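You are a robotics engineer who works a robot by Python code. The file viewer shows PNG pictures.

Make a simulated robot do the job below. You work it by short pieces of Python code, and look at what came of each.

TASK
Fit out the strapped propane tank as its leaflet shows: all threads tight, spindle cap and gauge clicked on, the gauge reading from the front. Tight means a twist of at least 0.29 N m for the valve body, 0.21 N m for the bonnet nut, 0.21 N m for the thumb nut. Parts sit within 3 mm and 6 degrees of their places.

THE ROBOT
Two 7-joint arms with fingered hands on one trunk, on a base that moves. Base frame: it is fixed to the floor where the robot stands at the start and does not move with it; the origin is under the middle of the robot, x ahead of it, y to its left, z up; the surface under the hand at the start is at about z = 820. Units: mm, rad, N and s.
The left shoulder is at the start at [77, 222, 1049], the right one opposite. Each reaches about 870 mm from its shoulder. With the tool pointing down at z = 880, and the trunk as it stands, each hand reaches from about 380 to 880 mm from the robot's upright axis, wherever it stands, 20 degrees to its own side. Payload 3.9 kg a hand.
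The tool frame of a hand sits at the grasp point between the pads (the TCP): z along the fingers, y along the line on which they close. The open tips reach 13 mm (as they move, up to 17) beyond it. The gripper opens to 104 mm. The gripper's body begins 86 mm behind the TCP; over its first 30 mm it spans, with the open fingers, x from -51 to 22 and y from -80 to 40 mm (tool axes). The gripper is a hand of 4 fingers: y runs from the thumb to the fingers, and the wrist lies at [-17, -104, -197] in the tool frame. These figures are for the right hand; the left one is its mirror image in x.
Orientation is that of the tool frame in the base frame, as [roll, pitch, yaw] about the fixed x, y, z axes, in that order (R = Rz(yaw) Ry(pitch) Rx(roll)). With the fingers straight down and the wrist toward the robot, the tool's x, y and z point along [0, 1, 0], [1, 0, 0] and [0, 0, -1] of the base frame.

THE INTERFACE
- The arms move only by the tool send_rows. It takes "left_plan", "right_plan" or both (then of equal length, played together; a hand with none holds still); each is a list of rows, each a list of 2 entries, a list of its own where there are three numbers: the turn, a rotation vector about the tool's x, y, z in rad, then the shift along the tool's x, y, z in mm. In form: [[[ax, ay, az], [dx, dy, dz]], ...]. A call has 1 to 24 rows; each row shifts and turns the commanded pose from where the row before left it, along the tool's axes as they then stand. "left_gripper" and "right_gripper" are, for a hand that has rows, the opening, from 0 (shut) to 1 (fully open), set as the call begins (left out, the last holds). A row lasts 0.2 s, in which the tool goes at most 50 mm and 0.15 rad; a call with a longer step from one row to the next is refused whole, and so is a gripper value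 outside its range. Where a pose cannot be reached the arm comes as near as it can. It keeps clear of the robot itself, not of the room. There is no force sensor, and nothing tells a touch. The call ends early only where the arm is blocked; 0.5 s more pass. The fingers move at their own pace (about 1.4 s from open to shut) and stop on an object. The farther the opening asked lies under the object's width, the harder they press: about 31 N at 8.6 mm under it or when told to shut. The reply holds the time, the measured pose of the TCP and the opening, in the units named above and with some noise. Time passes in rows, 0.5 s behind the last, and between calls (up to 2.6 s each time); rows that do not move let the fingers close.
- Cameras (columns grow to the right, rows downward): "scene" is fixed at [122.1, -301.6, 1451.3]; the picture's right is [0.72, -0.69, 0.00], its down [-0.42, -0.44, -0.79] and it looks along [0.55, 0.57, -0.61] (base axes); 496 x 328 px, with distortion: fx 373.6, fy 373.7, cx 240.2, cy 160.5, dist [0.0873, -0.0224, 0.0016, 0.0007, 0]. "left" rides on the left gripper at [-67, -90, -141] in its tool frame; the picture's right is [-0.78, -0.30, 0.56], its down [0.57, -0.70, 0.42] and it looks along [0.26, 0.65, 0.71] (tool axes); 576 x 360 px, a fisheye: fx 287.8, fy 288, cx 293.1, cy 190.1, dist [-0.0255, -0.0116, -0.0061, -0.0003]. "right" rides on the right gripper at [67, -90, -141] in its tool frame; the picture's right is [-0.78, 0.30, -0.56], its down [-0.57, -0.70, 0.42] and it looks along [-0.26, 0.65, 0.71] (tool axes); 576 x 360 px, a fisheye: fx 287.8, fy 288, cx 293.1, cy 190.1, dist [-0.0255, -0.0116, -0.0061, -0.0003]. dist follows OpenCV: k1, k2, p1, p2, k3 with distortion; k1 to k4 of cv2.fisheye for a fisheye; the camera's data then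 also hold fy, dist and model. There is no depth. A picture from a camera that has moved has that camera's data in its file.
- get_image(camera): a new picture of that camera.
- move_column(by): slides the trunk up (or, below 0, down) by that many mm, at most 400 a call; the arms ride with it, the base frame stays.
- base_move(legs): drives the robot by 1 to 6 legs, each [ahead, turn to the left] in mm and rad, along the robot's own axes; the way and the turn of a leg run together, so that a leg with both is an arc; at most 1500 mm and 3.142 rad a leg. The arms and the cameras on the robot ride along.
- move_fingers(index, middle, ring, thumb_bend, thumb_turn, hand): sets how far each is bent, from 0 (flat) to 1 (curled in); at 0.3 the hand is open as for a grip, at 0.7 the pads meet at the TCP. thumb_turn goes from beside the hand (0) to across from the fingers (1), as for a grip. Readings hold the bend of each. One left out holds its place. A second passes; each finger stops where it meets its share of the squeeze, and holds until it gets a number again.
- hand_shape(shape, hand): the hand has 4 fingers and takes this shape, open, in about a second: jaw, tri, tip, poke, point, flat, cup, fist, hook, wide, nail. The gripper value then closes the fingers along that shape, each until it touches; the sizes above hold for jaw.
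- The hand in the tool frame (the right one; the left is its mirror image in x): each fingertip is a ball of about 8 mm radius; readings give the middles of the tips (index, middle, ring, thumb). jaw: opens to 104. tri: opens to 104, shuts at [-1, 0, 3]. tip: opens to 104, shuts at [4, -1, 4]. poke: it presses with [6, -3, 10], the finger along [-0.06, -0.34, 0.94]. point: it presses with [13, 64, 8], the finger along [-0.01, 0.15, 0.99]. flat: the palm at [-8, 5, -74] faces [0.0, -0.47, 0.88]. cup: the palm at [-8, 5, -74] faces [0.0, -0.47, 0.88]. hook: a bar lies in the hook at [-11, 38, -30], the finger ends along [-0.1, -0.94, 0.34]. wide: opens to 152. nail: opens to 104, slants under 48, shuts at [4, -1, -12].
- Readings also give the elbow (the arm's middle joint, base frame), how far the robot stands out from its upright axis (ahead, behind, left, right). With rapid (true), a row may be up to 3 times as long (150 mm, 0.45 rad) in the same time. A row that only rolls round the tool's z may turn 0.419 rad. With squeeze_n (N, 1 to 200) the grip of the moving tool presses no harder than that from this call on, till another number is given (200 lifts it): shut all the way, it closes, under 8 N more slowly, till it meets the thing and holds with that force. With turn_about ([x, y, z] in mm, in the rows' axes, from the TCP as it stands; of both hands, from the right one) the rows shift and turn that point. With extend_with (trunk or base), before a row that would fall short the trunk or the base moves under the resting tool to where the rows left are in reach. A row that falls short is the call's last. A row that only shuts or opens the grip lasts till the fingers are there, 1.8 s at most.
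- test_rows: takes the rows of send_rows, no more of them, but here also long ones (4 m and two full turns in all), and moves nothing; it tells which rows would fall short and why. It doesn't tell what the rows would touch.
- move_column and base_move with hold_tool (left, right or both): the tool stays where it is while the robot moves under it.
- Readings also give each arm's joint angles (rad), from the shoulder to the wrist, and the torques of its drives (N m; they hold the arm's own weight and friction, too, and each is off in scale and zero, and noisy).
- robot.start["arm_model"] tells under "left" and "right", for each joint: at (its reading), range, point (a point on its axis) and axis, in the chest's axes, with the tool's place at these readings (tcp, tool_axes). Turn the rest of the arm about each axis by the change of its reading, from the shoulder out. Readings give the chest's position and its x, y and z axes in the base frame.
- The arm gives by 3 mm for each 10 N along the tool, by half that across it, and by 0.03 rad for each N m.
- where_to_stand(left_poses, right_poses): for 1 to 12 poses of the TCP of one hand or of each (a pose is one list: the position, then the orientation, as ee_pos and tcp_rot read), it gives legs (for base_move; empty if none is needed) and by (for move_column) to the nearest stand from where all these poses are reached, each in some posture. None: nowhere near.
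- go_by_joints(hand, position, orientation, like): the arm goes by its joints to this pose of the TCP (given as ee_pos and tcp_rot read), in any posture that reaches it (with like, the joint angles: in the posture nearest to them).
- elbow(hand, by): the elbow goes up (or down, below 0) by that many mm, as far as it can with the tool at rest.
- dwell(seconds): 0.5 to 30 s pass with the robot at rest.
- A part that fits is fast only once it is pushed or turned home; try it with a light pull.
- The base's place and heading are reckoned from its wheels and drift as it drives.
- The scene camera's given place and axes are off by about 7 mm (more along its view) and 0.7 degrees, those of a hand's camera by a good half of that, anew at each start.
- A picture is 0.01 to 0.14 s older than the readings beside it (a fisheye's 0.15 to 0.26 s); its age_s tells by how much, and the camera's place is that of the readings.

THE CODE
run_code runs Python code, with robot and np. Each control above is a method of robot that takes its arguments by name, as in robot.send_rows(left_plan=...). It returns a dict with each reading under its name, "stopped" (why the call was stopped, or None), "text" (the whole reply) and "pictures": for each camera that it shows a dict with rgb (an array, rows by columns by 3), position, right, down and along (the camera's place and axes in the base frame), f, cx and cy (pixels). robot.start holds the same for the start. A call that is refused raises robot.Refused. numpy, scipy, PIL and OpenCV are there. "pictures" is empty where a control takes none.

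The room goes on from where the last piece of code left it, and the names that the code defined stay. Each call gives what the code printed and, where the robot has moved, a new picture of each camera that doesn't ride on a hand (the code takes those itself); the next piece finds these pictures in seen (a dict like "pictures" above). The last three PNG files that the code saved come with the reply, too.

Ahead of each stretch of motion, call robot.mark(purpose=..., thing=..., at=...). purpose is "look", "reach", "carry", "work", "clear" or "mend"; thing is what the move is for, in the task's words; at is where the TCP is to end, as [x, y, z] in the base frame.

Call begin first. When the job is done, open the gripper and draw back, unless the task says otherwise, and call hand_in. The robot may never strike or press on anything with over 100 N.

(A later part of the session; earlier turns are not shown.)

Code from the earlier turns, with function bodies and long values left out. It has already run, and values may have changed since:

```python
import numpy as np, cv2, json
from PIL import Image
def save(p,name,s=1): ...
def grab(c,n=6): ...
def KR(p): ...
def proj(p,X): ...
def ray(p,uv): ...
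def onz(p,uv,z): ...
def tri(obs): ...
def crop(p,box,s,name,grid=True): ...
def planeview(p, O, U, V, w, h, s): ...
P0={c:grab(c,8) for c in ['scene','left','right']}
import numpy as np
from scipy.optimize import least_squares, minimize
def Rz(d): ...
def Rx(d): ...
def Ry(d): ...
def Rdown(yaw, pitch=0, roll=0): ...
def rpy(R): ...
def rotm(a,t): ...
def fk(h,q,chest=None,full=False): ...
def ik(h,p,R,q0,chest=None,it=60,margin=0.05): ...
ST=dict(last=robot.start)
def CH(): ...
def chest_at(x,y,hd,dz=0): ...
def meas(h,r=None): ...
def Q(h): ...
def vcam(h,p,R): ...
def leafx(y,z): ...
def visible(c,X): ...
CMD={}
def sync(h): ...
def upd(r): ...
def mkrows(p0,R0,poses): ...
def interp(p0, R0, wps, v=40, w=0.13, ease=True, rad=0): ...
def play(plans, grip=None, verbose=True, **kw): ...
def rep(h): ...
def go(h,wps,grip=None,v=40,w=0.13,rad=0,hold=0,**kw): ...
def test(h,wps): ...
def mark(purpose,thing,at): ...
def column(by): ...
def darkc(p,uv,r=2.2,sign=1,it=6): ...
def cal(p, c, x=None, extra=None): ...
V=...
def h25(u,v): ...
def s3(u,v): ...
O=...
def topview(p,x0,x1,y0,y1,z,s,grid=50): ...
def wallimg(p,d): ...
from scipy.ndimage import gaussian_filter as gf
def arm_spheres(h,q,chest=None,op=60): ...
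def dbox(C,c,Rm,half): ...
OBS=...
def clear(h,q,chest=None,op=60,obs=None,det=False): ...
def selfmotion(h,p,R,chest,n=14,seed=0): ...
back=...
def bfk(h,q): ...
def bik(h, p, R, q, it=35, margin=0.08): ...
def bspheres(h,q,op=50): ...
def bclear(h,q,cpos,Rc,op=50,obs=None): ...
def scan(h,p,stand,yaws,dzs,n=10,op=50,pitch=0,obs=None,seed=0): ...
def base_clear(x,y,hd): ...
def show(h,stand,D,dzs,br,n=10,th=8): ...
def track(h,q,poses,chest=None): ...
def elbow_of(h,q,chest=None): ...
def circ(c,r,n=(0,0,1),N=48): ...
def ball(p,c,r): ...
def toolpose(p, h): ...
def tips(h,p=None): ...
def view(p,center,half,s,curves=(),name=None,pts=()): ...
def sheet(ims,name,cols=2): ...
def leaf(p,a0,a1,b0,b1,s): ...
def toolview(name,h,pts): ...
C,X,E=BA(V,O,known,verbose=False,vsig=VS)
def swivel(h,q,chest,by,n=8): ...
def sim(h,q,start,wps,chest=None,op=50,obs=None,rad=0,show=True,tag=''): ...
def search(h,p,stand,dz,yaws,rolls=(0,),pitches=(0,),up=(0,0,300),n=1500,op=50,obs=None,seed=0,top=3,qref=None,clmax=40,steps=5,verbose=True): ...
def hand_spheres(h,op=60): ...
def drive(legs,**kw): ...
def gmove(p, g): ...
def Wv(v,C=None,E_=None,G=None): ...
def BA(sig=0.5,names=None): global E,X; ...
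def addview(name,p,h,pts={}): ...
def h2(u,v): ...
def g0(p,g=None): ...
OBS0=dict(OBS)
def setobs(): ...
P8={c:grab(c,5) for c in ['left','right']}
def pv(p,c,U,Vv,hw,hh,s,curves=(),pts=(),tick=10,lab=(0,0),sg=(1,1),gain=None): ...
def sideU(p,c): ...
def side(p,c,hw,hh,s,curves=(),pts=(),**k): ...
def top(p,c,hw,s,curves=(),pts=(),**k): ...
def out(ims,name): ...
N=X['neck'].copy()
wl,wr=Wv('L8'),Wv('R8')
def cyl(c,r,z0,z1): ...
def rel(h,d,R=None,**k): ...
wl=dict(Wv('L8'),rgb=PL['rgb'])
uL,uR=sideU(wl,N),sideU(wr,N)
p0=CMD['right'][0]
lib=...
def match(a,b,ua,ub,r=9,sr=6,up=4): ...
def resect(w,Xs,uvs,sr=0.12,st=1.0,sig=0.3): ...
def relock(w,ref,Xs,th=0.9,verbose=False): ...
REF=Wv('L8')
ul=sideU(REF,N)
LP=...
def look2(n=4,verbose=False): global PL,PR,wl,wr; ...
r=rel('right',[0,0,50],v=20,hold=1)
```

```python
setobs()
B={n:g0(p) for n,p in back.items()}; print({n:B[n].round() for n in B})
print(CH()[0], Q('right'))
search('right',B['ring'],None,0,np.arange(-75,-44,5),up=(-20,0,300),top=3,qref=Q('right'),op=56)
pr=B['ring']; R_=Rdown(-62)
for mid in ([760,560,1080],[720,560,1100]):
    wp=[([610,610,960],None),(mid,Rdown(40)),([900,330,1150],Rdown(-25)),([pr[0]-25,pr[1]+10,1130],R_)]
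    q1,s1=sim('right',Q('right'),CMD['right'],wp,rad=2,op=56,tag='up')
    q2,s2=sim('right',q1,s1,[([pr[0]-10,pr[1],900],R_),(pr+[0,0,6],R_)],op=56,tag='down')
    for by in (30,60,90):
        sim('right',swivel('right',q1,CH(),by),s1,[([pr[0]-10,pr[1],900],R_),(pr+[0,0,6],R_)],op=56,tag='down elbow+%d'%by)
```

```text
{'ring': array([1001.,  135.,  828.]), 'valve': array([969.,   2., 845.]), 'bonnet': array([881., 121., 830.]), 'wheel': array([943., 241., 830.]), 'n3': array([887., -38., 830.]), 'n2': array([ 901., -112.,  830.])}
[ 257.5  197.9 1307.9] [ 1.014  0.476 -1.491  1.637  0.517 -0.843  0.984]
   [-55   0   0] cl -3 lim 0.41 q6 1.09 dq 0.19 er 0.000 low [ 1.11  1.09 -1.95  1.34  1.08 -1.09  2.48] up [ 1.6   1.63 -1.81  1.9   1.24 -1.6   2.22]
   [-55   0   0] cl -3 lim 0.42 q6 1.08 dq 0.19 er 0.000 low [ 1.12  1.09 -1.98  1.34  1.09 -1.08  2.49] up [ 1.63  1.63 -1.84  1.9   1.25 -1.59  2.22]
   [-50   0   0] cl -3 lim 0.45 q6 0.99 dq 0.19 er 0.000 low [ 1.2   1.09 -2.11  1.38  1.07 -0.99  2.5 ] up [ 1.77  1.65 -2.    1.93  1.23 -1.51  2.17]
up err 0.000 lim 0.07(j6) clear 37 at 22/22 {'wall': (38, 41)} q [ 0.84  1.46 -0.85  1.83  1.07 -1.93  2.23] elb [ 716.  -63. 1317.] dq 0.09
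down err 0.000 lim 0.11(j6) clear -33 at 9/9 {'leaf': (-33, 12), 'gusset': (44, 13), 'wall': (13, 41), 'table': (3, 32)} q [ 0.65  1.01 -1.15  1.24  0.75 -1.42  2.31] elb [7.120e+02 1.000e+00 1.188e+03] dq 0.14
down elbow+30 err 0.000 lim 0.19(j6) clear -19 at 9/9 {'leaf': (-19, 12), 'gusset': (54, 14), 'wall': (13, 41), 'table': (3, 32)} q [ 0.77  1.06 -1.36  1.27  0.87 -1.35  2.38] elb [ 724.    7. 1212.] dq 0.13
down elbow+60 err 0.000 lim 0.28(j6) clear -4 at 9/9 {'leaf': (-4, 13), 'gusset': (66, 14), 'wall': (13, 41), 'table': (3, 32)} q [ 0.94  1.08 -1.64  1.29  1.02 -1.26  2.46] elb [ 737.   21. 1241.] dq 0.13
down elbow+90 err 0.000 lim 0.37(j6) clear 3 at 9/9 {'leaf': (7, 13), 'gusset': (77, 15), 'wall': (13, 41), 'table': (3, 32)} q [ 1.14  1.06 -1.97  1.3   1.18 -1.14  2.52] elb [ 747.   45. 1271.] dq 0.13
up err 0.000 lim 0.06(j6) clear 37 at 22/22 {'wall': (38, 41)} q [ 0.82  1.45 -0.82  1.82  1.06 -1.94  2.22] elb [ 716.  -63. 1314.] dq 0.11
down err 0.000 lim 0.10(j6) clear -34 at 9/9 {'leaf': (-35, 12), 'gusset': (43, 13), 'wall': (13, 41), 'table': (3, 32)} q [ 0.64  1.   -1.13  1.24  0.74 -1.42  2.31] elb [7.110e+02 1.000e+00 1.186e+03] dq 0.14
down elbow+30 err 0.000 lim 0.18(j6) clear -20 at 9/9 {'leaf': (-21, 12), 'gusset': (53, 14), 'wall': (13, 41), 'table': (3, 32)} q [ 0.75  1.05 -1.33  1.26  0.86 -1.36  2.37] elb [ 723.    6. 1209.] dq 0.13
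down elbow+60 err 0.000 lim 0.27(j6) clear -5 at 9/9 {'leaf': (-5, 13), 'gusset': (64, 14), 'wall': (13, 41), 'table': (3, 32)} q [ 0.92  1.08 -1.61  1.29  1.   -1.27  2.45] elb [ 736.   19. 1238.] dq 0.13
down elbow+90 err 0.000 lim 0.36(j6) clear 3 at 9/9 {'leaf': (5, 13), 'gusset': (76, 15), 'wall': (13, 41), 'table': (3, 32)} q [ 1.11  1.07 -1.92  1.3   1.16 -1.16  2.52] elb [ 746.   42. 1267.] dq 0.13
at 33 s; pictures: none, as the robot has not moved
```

```python
OBN={k:v for k,v in OBS.items() if k!='table'}
for yw in (np.arange(-70,-39,5),np.arange(-35,30,10),np.arange(60,110,5)):
    print(yw)
    o=search('right',B['ring']+[0,0,6],None,0,yw,up=(-20,0,280),top=4,qref=None,op=56,obs=OBN,n=2500)
    print(clear('right',o[0][1],None,56,OBN,True))
for dz in (320,380):
    print(dz); o=search('right',B['ring']+[0,0,6],(257.5,198,38.2),dz,np.arange(-70,-39,5),up=(-20,0,280),top=3,qref=Q('right'),op=56,obs=OBN,n=2500)
```

```text
[-70 -65 -60 -55 -50 -45 -40]
   [-60   0   0] cl 12 lim 0.41 q6 1.02 dq 0.19 er 0.000 low [ 1.24  0.99 -2.11  0.91 -1.66  1.02 -1.02] up [ 1.89  1.5  -2.13  1.47 -1.74  1.49 -1.17]
   [-60   0   0] cl 12 lim 0.41 q6 1.02 dq 0.19 er 0.000 low [ 1.24  0.99 -2.11  0.91 -1.66  1.02 -1.02] up [ 1.89  1.5  -2.13  1.47 -1.74  1.49 -1.17]
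   [-60   0   0] cl 12 lim 0.43 q6 1.02 dq 0.19 er 0.000 low [ 1.24  0.99 -2.09  0.91 -1.67  1.02 -1.02] up [ 1.87  1.51 -2.11  1.47 -1.75  1.5  -1.17]
   [-60   0   0] cl 12 lim 0.47 q6 1.03 dq 0.19 er 0.000 low [ 1.22  1.   -2.06  0.92 -1.7   1.03 -1.03] up [ 1.84  1.51 -2.07  1.48 -1.76  1.51 -1.17]
{'leaf': (70, 13), 'wall': (12, 22)}
[-35 -25 -15  -5   5  15  25]
   [-35   0   0] cl 1 lim 0.42 q6 1.12 dq 0.16 er 0.000 low [ 0.61  1.16 -0.98  1.19 -2.45  1.12 -1.43] up [ 0.78  1.65 -0.77  1.66 -2.08  1.51 -1.6 ]
   [-35   0   0] cl 1 lim 0.43 q6 1.11 dq 0.16 er 0.000 low [ 0.62  1.16 -1.    1.19 -2.44  1.11 -1.42] up [ 0.81  1.66 -0.8   1.66 -2.07  1.5  -1.59]
   [-35   0   0] cl 1 lim 0.44 q6 1.10 dq 0.16 er 0.000 low [ 0.64  1.17 -1.04  1.19 -2.42  1.1  -1.41] up [ 0.84  1.67 -0.84  1.66 -2.06  1.5  -1.59]
   [-35   0   0] cl 1 lim 0.47 q6 1.09 dq 0.17 er 0.000 low [ 0.68  1.18 -1.1   1.18 -2.39  1.09 -1.39] up [ 0.89  1.68 -0.9   1.66 -2.05  1.48 -1.58]
{'leaf': (17, 12), 'gusset': (77, 18), 'wall': (2, 21)}
[ 60  65  70  75  80  85  90  95 100 105]
   [80  0  0] cl 0 lim 0.40 q6 0.71 dq 0.22 er 0.000 low [ 0.9   1.19 -2.01  0.84  0.32  0.76  1.09] up [ 1.64  1.79 -2.15  1.35 -0.41  0.93  1.72]
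   [80  0  0] cl 0 lim 0.41 q6 0.72 dq 0.22 er 0.000 low [ 0.9   1.19 -2.01  0.84  0.31  0.76  1.09] up [ 1.64  1.79 -2.15  1.35 -0.41  0.93  1.72]
   [80  0  0] cl 0 lim 0.41 q6 0.72 dq 0.22 er 0.000 low [ 0.9   1.19 -2.01  0.84  0.31  0.76  1.09] up [ 1.63  1.79 -2.14  1.35 -0.41  0.93  1.72]
   [80  0  0] cl 0 lim 0.44 q6 0.72 dq 0.23 er 0.000 low [ 0.89  1.19 -1.99  0.83  0.29  0.76  1.1 ] up [ 1.61  1.79 -2.11  1.35 -0.41  0.93  1.72]
{'leaf': (23, 12), 'wall': (1, 31)}
320
   [-60   0   0] cl 7 lim 0.46 q6 1.01 dq 0.25 er 0.000 low [ 1.05  0.89 -2.03  1.08  1.22 -1.01  2.51] up [ 1.59  1.52 -1.98  1.84  1.25 -1.47  2.39]
   [-60   0   0] cl 7 lim 0.46 q6 1.01 dq 0.25 er 0.000 low [ 1.05  0.9  -2.03  1.08  1.21 -1.01  2.51] up [ 1.59  1.52 -1.97  1.84  1.25 -1.48  2.39]
   [-65   0   0] cl 7 lim 0.45 q6 1.07 dq 0.27 er 0.000 low [ 1.02  0.87 -1.96  1.02  1.25 -1.07  2.51] up [ 1.53  1.5  -1.9   1.8   1.29 -1.53  2.44]
380
   [-45   0   0] cl 5 lim 0.43 q6 0.84 dq 0.40 er 0.000 low [ 0.81  0.73 -1.5   0.46 -2.14  0.84 -1.32] up [ 1.18  1.51 -1.51  1.53 -2.06  1.32 -1.25]
   [-45   0   0] cl 5 lim 0.42 q6 0.83 dq 0.40 er 0.000 low [ 0.82  0.73 -1.54  0.46 -2.1   0.83 -1.31] up [ 1.22  1.51 -1.56  1.53 -2.04  1.31 -1.24]
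   [-45   0   0] cl 5 lim 0.42 q6 0.83 dq 0.40 er 0.000 low [ 0.82  0.73 -1.54  0.46 -2.1   0.83 -1.31] up [ 1.23  1.51 -1.57  1.53 -2.04  1.31 -1.24]
at 33 s; pictures: none, as the robot has not moved
```

```python
lib=r'''
def jpath(h,qa,qb,op=56,obs=None,tag='',show=True):
    qs=np.array([qa+(qb-qa)*t for t in np.linspace(0,1,30)]); ch=CH(); cl=bclear(h,qs,*ch,op,obs); p=bfk(h,qs)[0]@ch[1].T+ch[0]
    d=p[-1]-p[0]; t=np.clip((p-p[0])@d/(d@d),0,1); dev=np.linalg.norm(p-p[0]-t[:,None]*d,axis=1).max(); i=cl.argmin()
    Rs=bfk(h,qs)[1]; tilt=np.degrees(np.arccos(-Rs[:,2,2])).max()
    if show: print(tag,'clear %d at %d'%(cl.min(),i),clear(h,qs[i],ch,op,obs,True),'dev %d'%dev,'sink %d'%(min(p[0,2],p[-1,2])-p[:,2].min()),'tilt %d'%tilt)
    return cl.min(),dev
def goj(h,p,R,like):
    r=upd(robot.go_by_joints(hand=h,position=[float(a) for a in p],orientation=rpy(R),like=[float(a) for a in like]))
    CMD[h]=(np.array(p,float),R); rep(h); print(clear(h,Q(h),None,56,OBN,True)); return r
'''
open('lib15.py','w').write(lib); exec(lib)
Rg=Rdown(-60); pup=B['ring']+[-35,0,270]
qup,e=ik('right',pup,Rg,[1.7,1.5,-1.85,1.5,-1.8,1.5,-1.2]); print(qup.round(2),e,elbow_of('right',qup))
sim('right',qup,(pup,Rg),[(B['ring']+[-10,0,70],Rg),(B['ring']+[0,0,6],Rg)],op=56,obs=OBN)
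jpath('right',Q('right'),qup,obs=OBN,tag='direct')
for mid,y in [([620,600,1000],70),([660,570,1080],60),([700,540,1130],50),([760,480,1160],40)]:
    q1,s1=sim('right',Q('right'),CMD['right'],[([605,612,950],None),(mid,Rdown(y))],rad=1,show=False)
    jpath('right',q1,qup,obs=OBN,tag=str(mid))
```

```text
[ 1.69  1.56 -1.89  1.55 -1.83  1.55 -1.13] 5.925639689508187e-05 [ 710.4899723   -43.09422696 1412.32655749]
 err 0.000 lim 0.50(j6) clear 12 at 8/8 {'leaf': (65, 12), 'wall': (12, 22)} q [ 1.17  1.02 -1.93  0.92 -1.79  1.08 -1.03] elb [ 749.   61. 1272.] dq 0.14
<string>:5: RuntimeWarning: invalid value encountered in arccos
Traceback (most recent call last):
  File "code36", line 17, in <module>
    jpath('right',Q('right'),qup,obs=OBN,tag='direct')
    ~~~~~^^^^^^^^^^^^^^^^^^^^^^^^^^^^^^^^^^^^^^^^^^^^^
ValueError: cannot convert float NaN to integer
at 33 s; pictures: none, as the robot has not moved
```

```python
lib=open('lib15.py').read().replace("np.arccos(-Rs[:,2,2])","np.arccos(np.clip(-Rs[:,2,2],-1,1))"); open('lib15.py','w').write(lib); exec(lib)
jpath('right',Q('right'),qup,obs=OBN,tag='direct')
for mid,y in [([620,600,1000],70),([660,570,1080],60),([700,540,1130],50),([760,480,1160],40)]:
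    q1,s1=sim('right',Q('right'),CMD['right'],[([605,612,950],None),(mid,Rdown(y))],rad=1,show=False)
    jpath('right',q1,qup,obs=OBN,tag=str(mid))
```

```text
direct clear 21 at 21 {'leaf': (21, 38), 'collar': (66, 20)} dev 175 sink 0 tilt 75
[620, 600, 1000] clear 24 at 22 {'leaf': (24, 31)} dev 183 sink 0 tilt 82
[660, 570, 1080] clear 41 at 22 {'leaf': (41, 31)} dev 188 sink 1 tilt 88
[700, 540, 1130] clear 47 at 29 {'wall': (47, 22)} dev 191 sink 13 tilt 92
[760, 480, 1160] clear 47 at 29 {'wall': (47, 22)} dev 195 sink 10 tilt 94
at 33 s; pictures: none, as the robot has not moved
```

```python
mark('reach','gasket',B['ring']+[0,0,4])
r=go('right',[([607,610,950],None),([700,540,1130],Rdown(50))],rad=1,grip=0.55)
try:
    r=goj('right',pup,Rg,qup); P9=grab('right',5); save(P9,'a.png',2.5)
except robot.Refused as e: print('refused',e)
```

```text
right t 35.4 pos [ 698.9  540.2 1130.4] err [-1.1  0.2  0.4] rot err [0.4 0.1 0.3] w 55.5 q [ 1.22  0.87 -1.16  2.09  0.84 -1.39  1.28]
right t 39.4 pos [ 965.8  134.3 1098.1] err [ 0.1 -1.1  0.1] rot err [-0.  -0.1  0.2] w 55.4 q [ 1.67  1.56 -1.86  1.55 -1.84  1.56 -1.13]
{'wall': (47, 21)}
at 39 s; pictures: scene, a.png
```

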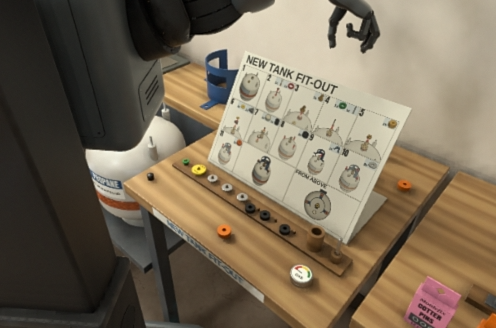

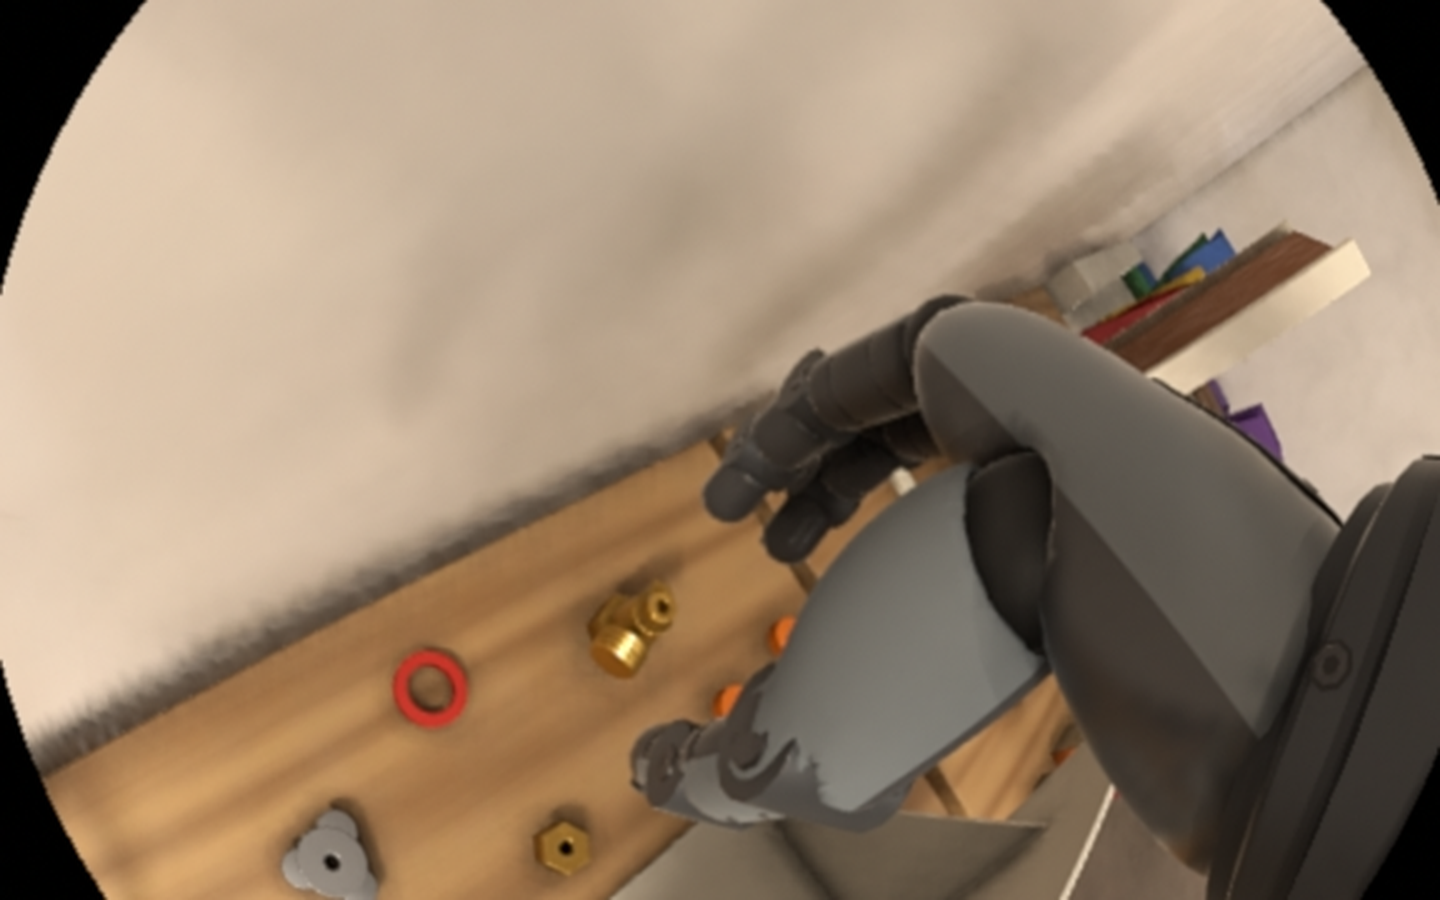

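```python
O['bonnet']={'R2':tuple(darkc(V['R2'][0],(81,222)))}; O['wheel']={'R2':tuple(darkc(V['R2'][0],(64.2,176.5)))}; O['n3']={'R2':tuple(darkc(V['R2'][0],(132.5,261.3)))}
addview('R9',P9,'right',{'ring':h25(430.5,688.5),'valve':darkc(P9,h25(662,606),2.8),'bonnet':darkc(P9,h25(566,848),3.5),'wheel':darkc(P9,h25(332,862),3.5),'tBR':h25(708,441)})
for n in ['ring','valve']: X.pop(n)
BA(names=['ring','valve','bonnet','wheel','n2','tBR','tBL','neck']); setobs()
w9=Wv('R9')
def wallimg(p,d):
    u=(X['tBR']-X['tBL']);u[2]=0;u/=np.linalg.norm(u); O0=X['tBL']+[d,0,0]+u*130; O0[2]=1160
    return planeview(p,O0,u,[0,0,-1],520,300,0.5).astype(float).mean(2)
for d in range(-20,61,10):
    a,b=[wallimg(Wv(v),d) for v in ('R9','R2')]; a=gf(a,2)-gf(a,12); b=gf(b,2)-gf(b,12)
    a=a[10:-15,15:-15];b=b[10:-15,15:-15]
    print(d,round(np.corrcoef(a.ravel(),b.ravel())[0,1],3),end='; ')
out([top(w9,[950,100,826],170,4,[circ(X['ring'],21)],tick=50),side(w9,X['valve']-[0,0,30],50,60,6)],'a.png')
```

```text
scene [-0.62  1.11  0.64  6.76  2.46  4.96] [0.18 0.16 0.13 2.34 2.94 1.73]
left [ 0.07  0.25  0.1   0.75 -0.2  -4.34] [0.15 0.11 0.1  0.68 0.77 1.27]
right [-0.26  0.16 -0.16  1.67 -0.29  7.35] [0.13 0.13 0.1  0.62 0.64 1.14]
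{0: array([14.  , -8.96, -0.82])}
ring [1000.2  136.   827. ] {'R1': [0.1, -0.1], 'R2': [-0.3, 0.1], 'R9': [-0.0, -0.1]}
valve [974.    6.2 884. ] {'R1': [0.5, 0.1], 'R2': [-0.2, -0.1], 'R9': [-0.0, 0.1]}
bonnet [883.1 121.7 837.2] {'R2': [0.0, -0.0], 'R9': [-0.0, 0.0]}
wheel [944.3 242.2 833.9] {'R2': [0.0, 0.0], 'R9': [-0.0, 0.0]}
n2 [ 905.1 -111.8  833.9] {'S': [-0.1, -0.0], 'R2': [0.1, 0.0]}
tBR [1067.3 -157.5  819.7] {'S': [-0.1, 0.2], 'R1': [0.1, -0.7], 'R2': [-0.0, 0.1], 'R9': [0.1, 0.0]}
tBL [1048.   418.3  820. ] {'L1': [-0.3, -0.3], 'R1': [-0.1, 1.1], 'R2': [-0.1, -0.2]}
neck [602.6 615.1 839.9] {'S': [-0.1, 0.0], 'L1': [-0.8, -0.4], 'R7': [0.1, -0.1], 'L7': [0.3, 0.0], 'L8': [0.1, -0.0], 'R8': [-0.2, 0.0]}
-20 -0.086; -10 -0.395; 0 -0.003; 10 0.148; 20 0.052; 30 -0.035; 40 -0.078; 50 -0.021; 60 0.047;
at 39 s; pictures: a.png
```

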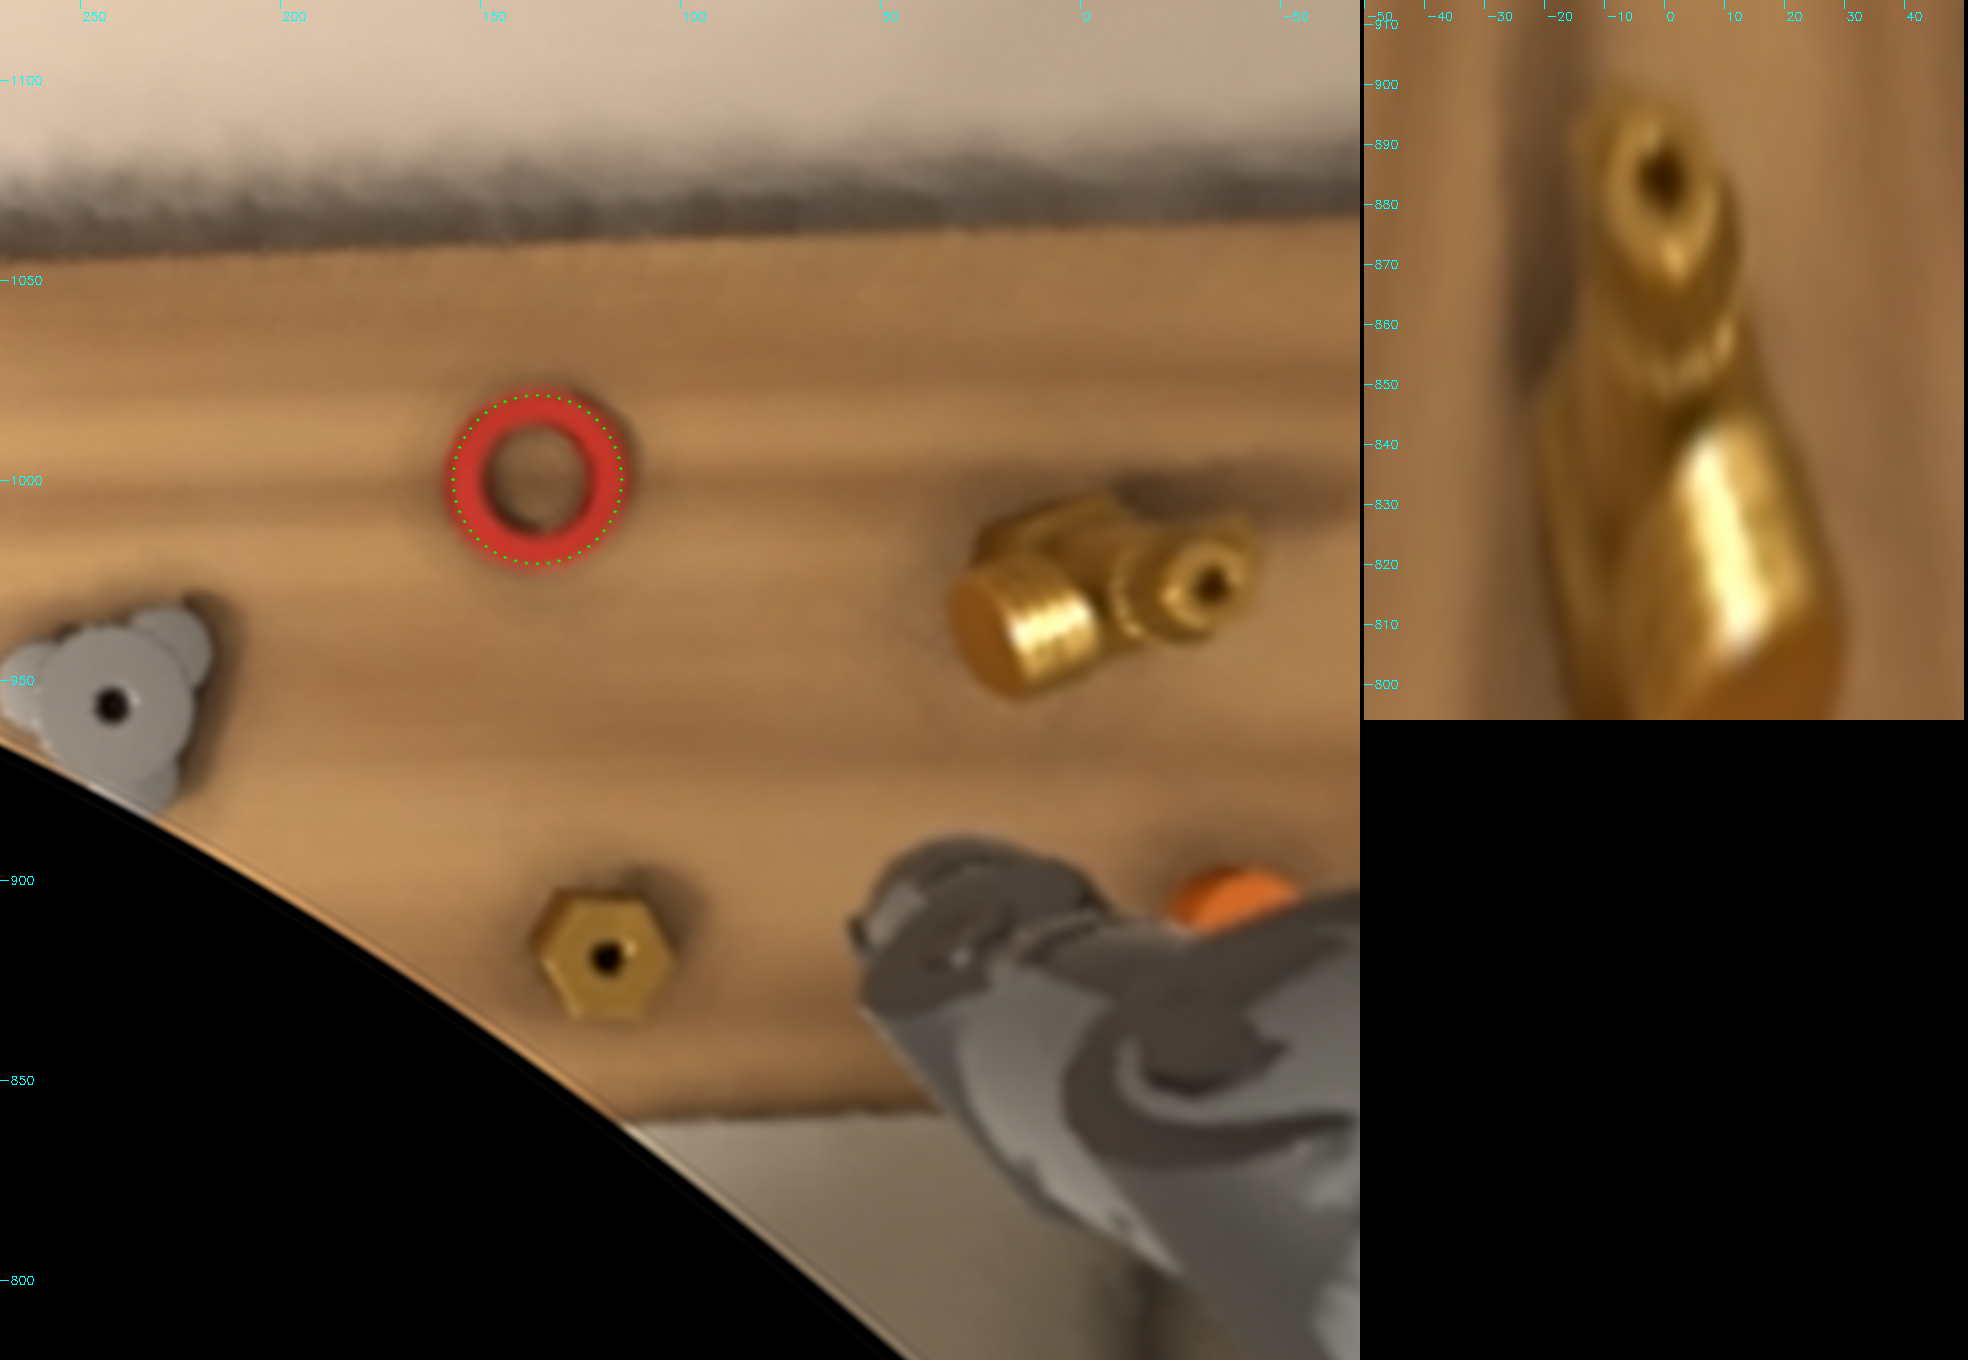

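```python
G=X['ring'].copy()
wp=[([G[0]-12,G[1],930],Rg),([G[0],G[1],858],Rg,18)]
sim('right',Q('right'),CMD['right'],wp+[([G[0],G[1],833],Rg)],op=60,obs=OBN)
r=go('right',wp,grip=0.58,hold=1); print(clear('right',Q('right'),None,60,OBN,True),r['right_fingertips'])
P10=grab('right',5); w10=cal(P10,'right'); save(P10,'b.png',2)
out([top(w10,G,40,10,[circ(G,23),circ(G,14.5),circ(G-[0,0,7],14.5)],tick=5)],'a.png')
```

```text
err 0.000 lim 0.49(j6) clear 12 at 10/10 {'leaf': (63, 12), 'wall': (12, 22)} q [ 1.16  1.02 -1.91  0.92 -1.8   1.08 -1.04] elb [ 748.   60. 1270.] dq 0.09
right t 41.8 pos [1000.1  135.7  857.7] err [-0.1 -0.3 -0.3] rot err [0.  0.  0.1] w 59.6 q [ 1.18  1.09 -1.87  1.01 -1.84  1.13 -1.03]
{'leaf': (78, 13), 'wall': (12, 22)} [[9.4, 37.5, 4.0], [-11.5, 38.3, 3.2], [-30.4, -6.7, -53.7], [-1.0, -39.3, 3.4]]
at 42 s; pictures: scene, b.png, a.png
```

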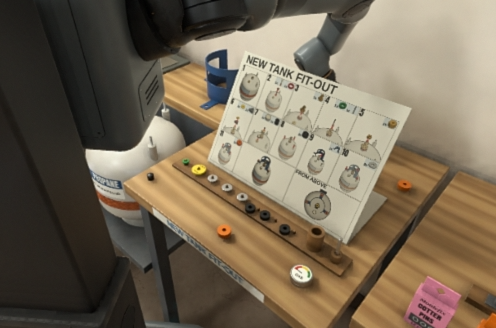

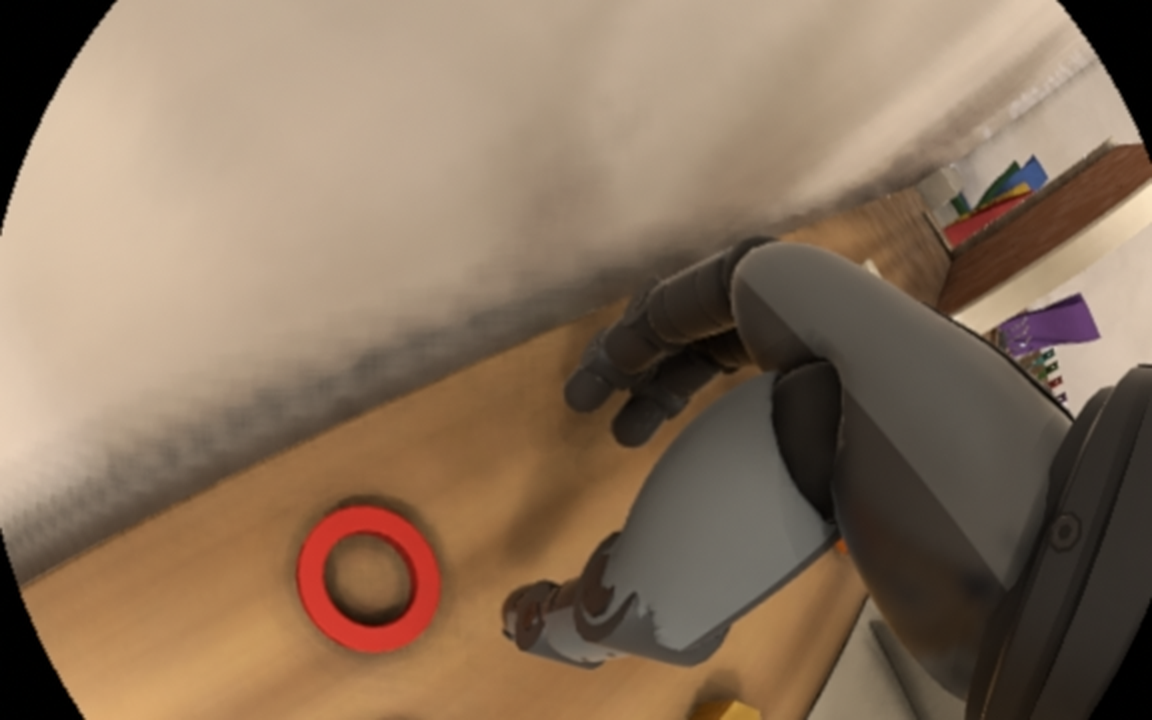

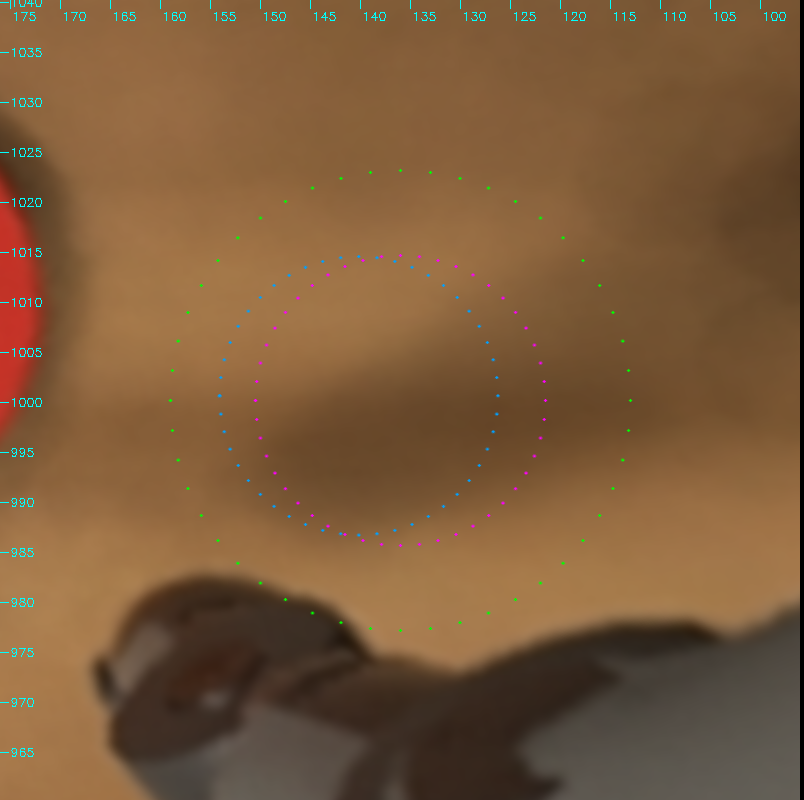

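```python
P10b=grab('right',3); w10b=cal(P10b,'right')
print(onz(w10,h2(369,578),827), np.abs(P10b['rgb'].astype(int)-P10['rgb']).mean())
cur=[circ(G,23),circ(X['bonnet'],16),circ(X['wheel'],20),circ(X['n2'],16),np.linspace(X['tBR'],X['tBL'],80)]
out([top(w9,[960,80,827],220,1.7,cur,tick=50),top(w10b,[960,80,827],220,1.7,cur,tick=50)],'a.png')
Sn=grab('scene',3)
out([crop(Sn,(0,0,496,328),1.5,None,False),crop(P0['scene'],(0,0,496,328),1.5,None,False)],'b.png')
print(ST['last']['text'])
```

```text
[1009.81986752  194.5137682   827.        ] 2.1186631944444443
time: 41.8
left_ee_pos: [603.8, 750.2, 932.1]
left_tcp_rot: [2.43, -0.179, 1.005]
left_gripper_width: 35.6
left_shape: jaw
left_bend: [0.56, 0.56, 0.56, 0.56, 1.0]
left_fingertips: [[-9.6, 26.4, 4.5], [10.9, 26.2, 4.4], [32.4, 27.2, 0.0], [0.1, -28.0, 2.6]]
left_joint angles: [0.375, 0.414, 0.155, 1.211, 1.684, -1.388, -1.627]
left_joint torques: [16.92, 6.17, 3.02, 8.18, 1.1, 0.09, 0.01]
left_elbow: [214.7, 592.4, 1076.1]
right_ee_pos: [1000.1, 135.7, 857.7]
right_tcp_rot: [-3.141, 0.0, 0.526]
right_gripper_width: 59.6
right_shape: tri
right_bend: [0.47, 0.47, 0.95, 0.48, 1.0]
right_fingertips: [[9.4, 37.5, 4.0], [-11.5, 38.3, 3.2], [-30.4, -6.7, -53.7], [-1.0, -39.3, 3.4]]
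right_joint angles: [1.185, 1.094, -1.868, 1.011, -1.843, 1.134, -1.031]
right_joint torques: [13.97, 8.13, 4.94, -3.1, -0.28, 0.13, 0.13]
right_elbow: [749.0, 43.7, 1285.2]
right joints allow a turn about the tool's z of: [0.698, -2.793]
trunk travel left (down, up): [-760.0, 180.0]
robot x, y, heading: [259.0, 196.9, 0.668]
stands out: [659.0, 235.0, 468.0, 578.0]
chest position: [256.9, 198.6, 1307.6]
chest axes: [[0.7858, 0.6185, -0.0003], [-0.6185, 0.7858, 0.0001], [0.0003, 0.0001, 1.0]]
at 42 s; pictures: a.png, b.png
```

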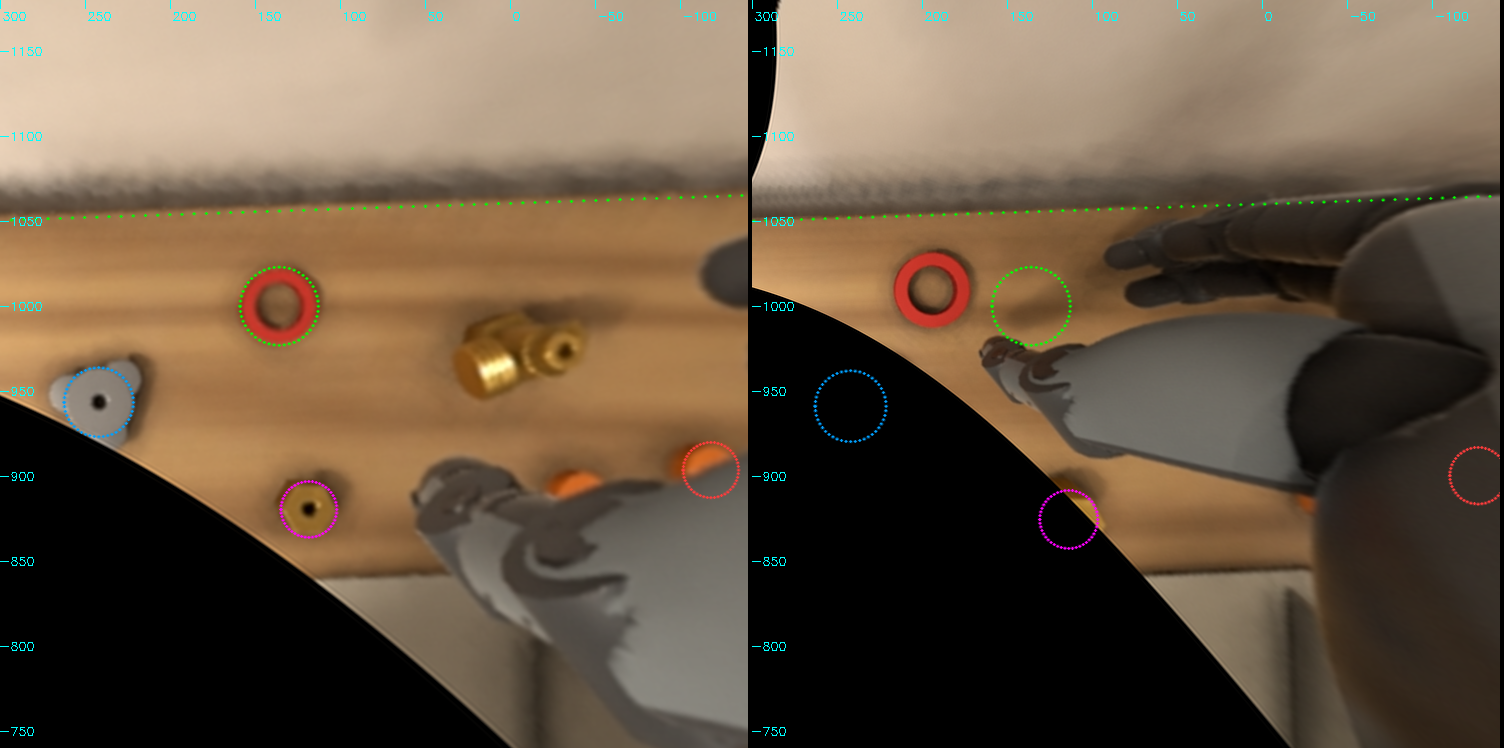

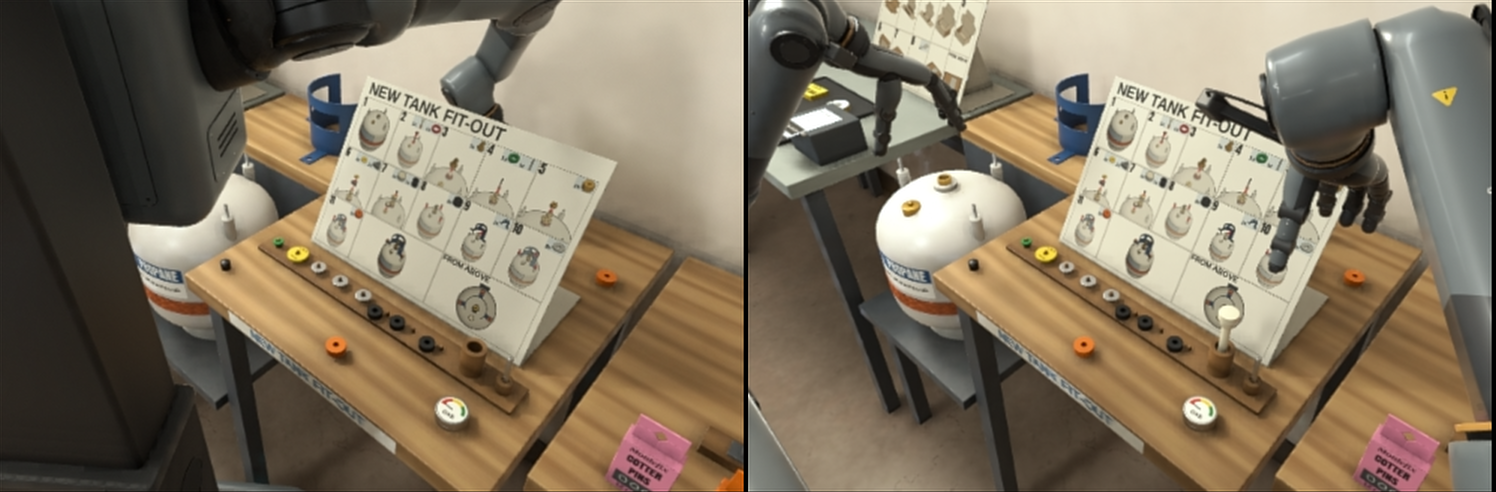

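```python
u=(X['tBR']-X['tBL']);u[2]=0;u/=np.linalg.norm(u)
def wallimg(p,d,z1=1000,hh=150,s=1):
    O0=X['tBL']+[d,0,0]+u*130; O0[2]=z1
    return planeview(p,O0,u,[0,0,-1],330,hh,s).astype(float).mean(2)
ims=[]
for d in range(-10,51,5):
    a,b=[wallimg(p_,d) for p_ in (w9,w10)]; a=gf(a,2)-gf(a,12); b=gf(b,2)-gf(b,12)
    a=a[10:-25,25:-25];b=b[10:-25,25:-25]
    print(d,round(np.corrcoef(a.ravel(),b.ravel())[0,1],3),end='; ')
for d in (0,10,20):
    row=[]
    for p_ in (w9,w10,Wv('R2')):
        a=wallimg(p_,d,1000,260,1.4); a=gf(a,1.5)-gf(a,25); row.append(np.clip(128+a*14,0,255).astype(np.uint8))
    ims.append(np.hstack(row))
Image.fromarray(np.vstack(ims)).save('a.png')
G=onz(w10,h2(369,578),827)
out([top(w10,G,32,12,[circ(G,22),circ(G,14.5),circ(G-[0,0,7],14.5)],tick=5)],'b.png')
```

```text
-10 -0.107; -5 -0.006; 0 -0.034; 5 -0.023; 10 -0.005; 15 0.025; 20 -0.103; 25 -0.194; 30 -0.084; 35 0.022; 40 0.047; 45 0.049; 50 0.041;
at 42 s; pictures: a.png, b.png
```

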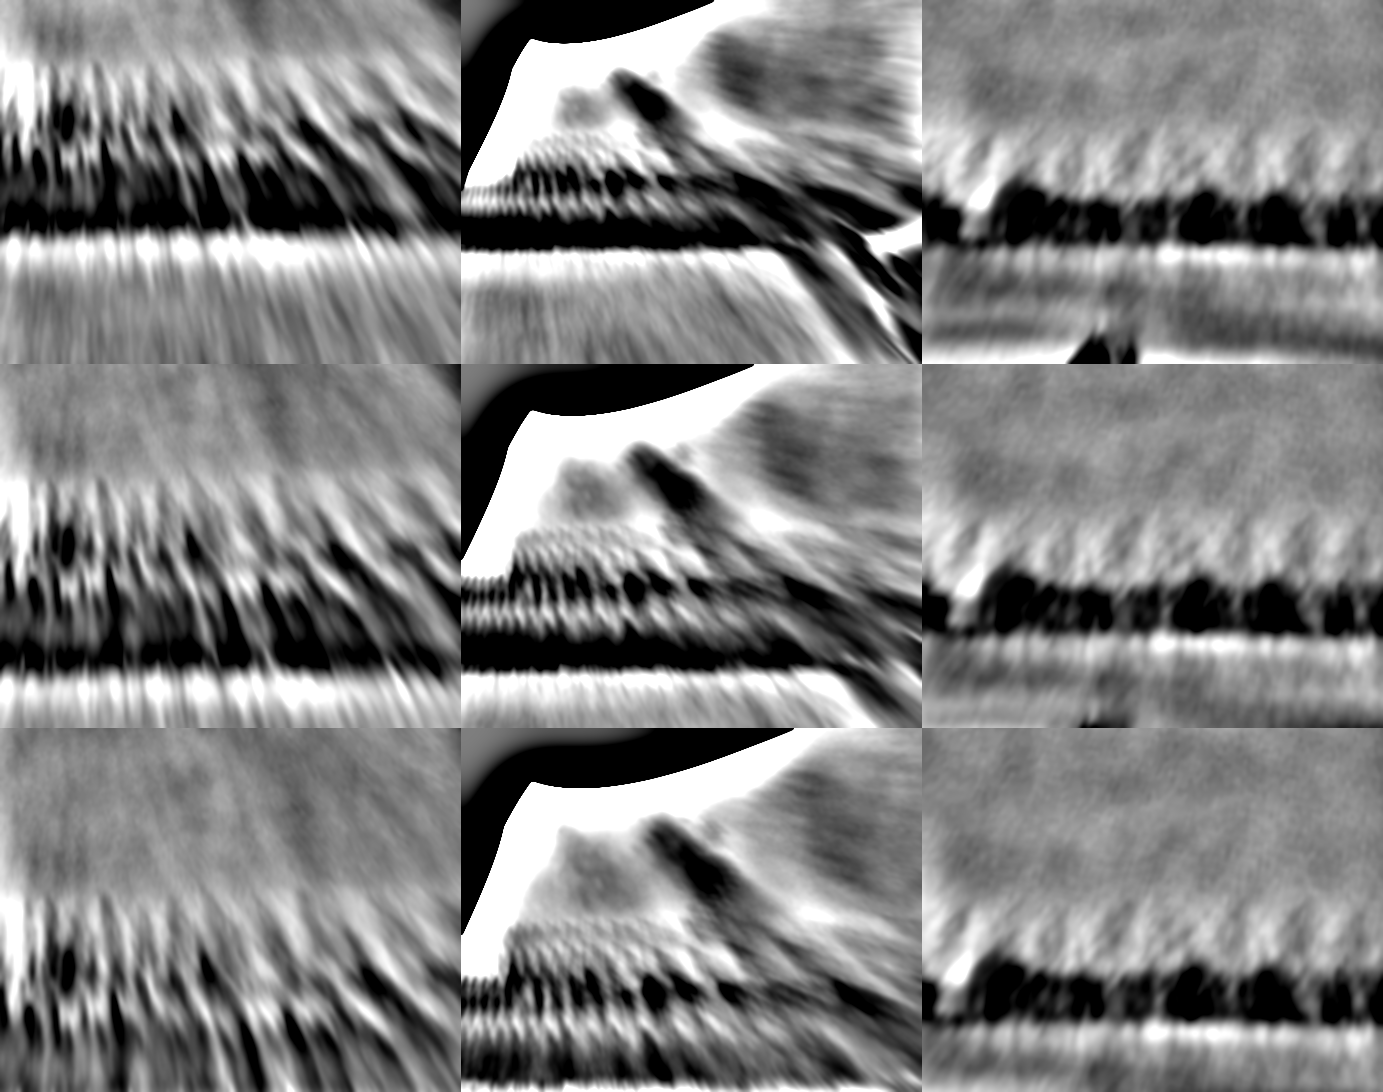

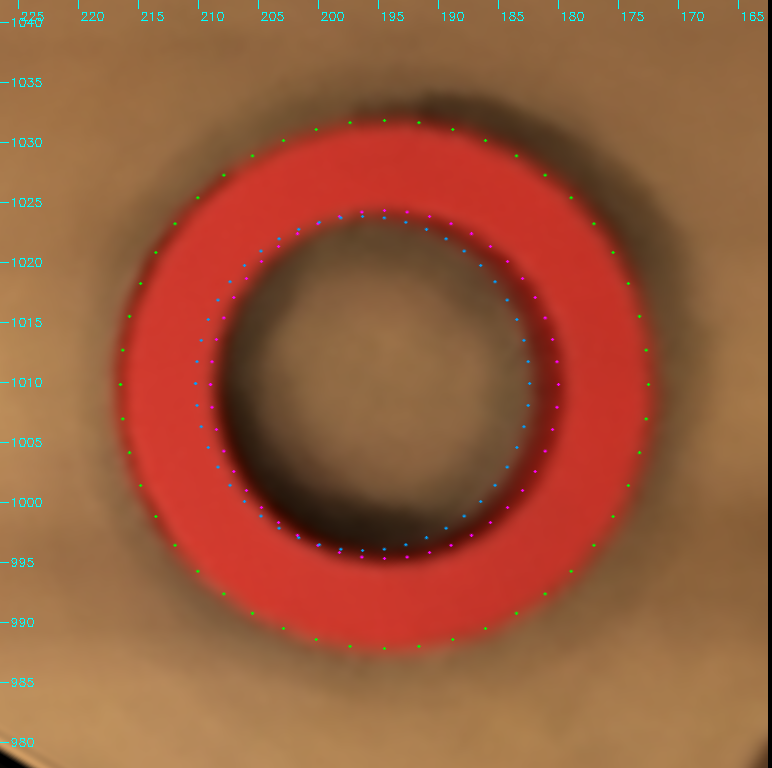

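```python
w7=Wv('L7')
cur=[np.linspace(X['tBL']+[d,0,-820]-u*700,X['tBL']+[d,0,-820]+u*200,150) for d in (0,30,60,90)]
out([view(w7,(555,180),25,12,cur),view(w7,(430,185),25,12,cur)],'a.png')
for yw in (-55,-60,-63,-66,-70):
    c,r_=hand_spheres('right',56); Cw=np.array([G[0],G[1],833])+c@Rdown(yw).T; d=dbox(Cw,*OBS['wall'])-r_; print(yw,d.min().round(1),d.argmin(),np.sort(d)[:6].round())
```

```text
-55 0.5 1 [ 0.  1.  5.  7. 17. 18.]
-60 3.2 2 [ 3.  3.  7.  7.  9. 13.]
-63 1.5 21 [ 1.  5.  5.  8.  8. 10.]
-66 -4.2 21 [-4.  2.  7.  7.  9. 12.]
-70 -11.7 21 [-12.  -5.   9.   9.  11.  14.]
at 42 s; pictures: a.png
```

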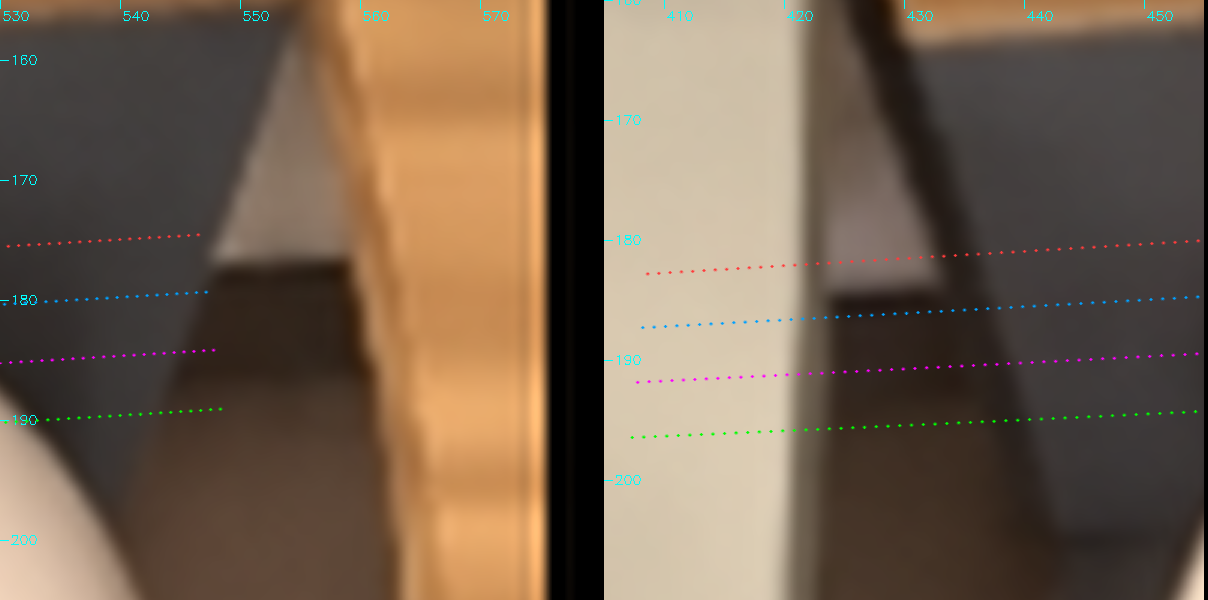

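```python
c_,Rm_,hf_=OBS0['wall']; OBS0['wall']=(c_+[15,0,0],Rm_,hf_); setobs(); OBN={k:v for k,v in OBS.items() if k!='table'}
def tocmd(h,P,p):
    # a place measured in picture P, expressed for the commanded pose
    return np.array(p,float)+CMD[h][0]-toolpose(P,h)[0]
print(CMD['right'][0]-toolpose(P10,'right')[0])
G=np.array([1009.6,194.2,827]); pg=tocmd('right',P10,G+Rg@np.array([0.8,0.5,0]))
mark('reach','gasket',[pg[0],pg[1],833])
r=go('right',[([pg[0],pg[1],852],Rg,25),([pg[0],pg[1],834.0],Rg,7)],grip=0.55,hold=1,rad=0.5); print(r['right_fingertips'],r['right_joint torques'])
P11=grab('right',4); w11=cal(P11,'right')
T=tips('right',P11); print(T.round(1))
out([top(w11,G,50,8,[circ(G,22),circ(G,14.5)]+[ball(w11,c,8) for c in T[[0,1,3]]],tick=5)],'b.png')
```

```text
[0.94674513 1.07598941 0.41274742]
right t 43.8 pos [1010.5  196.5  835.9] err [-1.   1.3  1.9] rot err [ 0.3 -0.1  0.3] w 56.5 q [ 1.15  0.86 -1.82  0.72 -1.8   1.16 -1.1 ]
[[9.8, 36.3, 3.6], [-11.0, 36.6, 4.4], [-30.4, -6.7, -53.7], [-0.3, -36.8, 3.3]] [13.16, 7.24, 3.86, -2.91, -0.08, -0.05, 0.08]
[[1037.6  169.2  832.8]
 [1019.8  158.5  832. ]
 [ 981.2  185.9  890.2]
 [ 992.1  227.3  833.3]]
at 44 s; pictures: scene, b.png
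```

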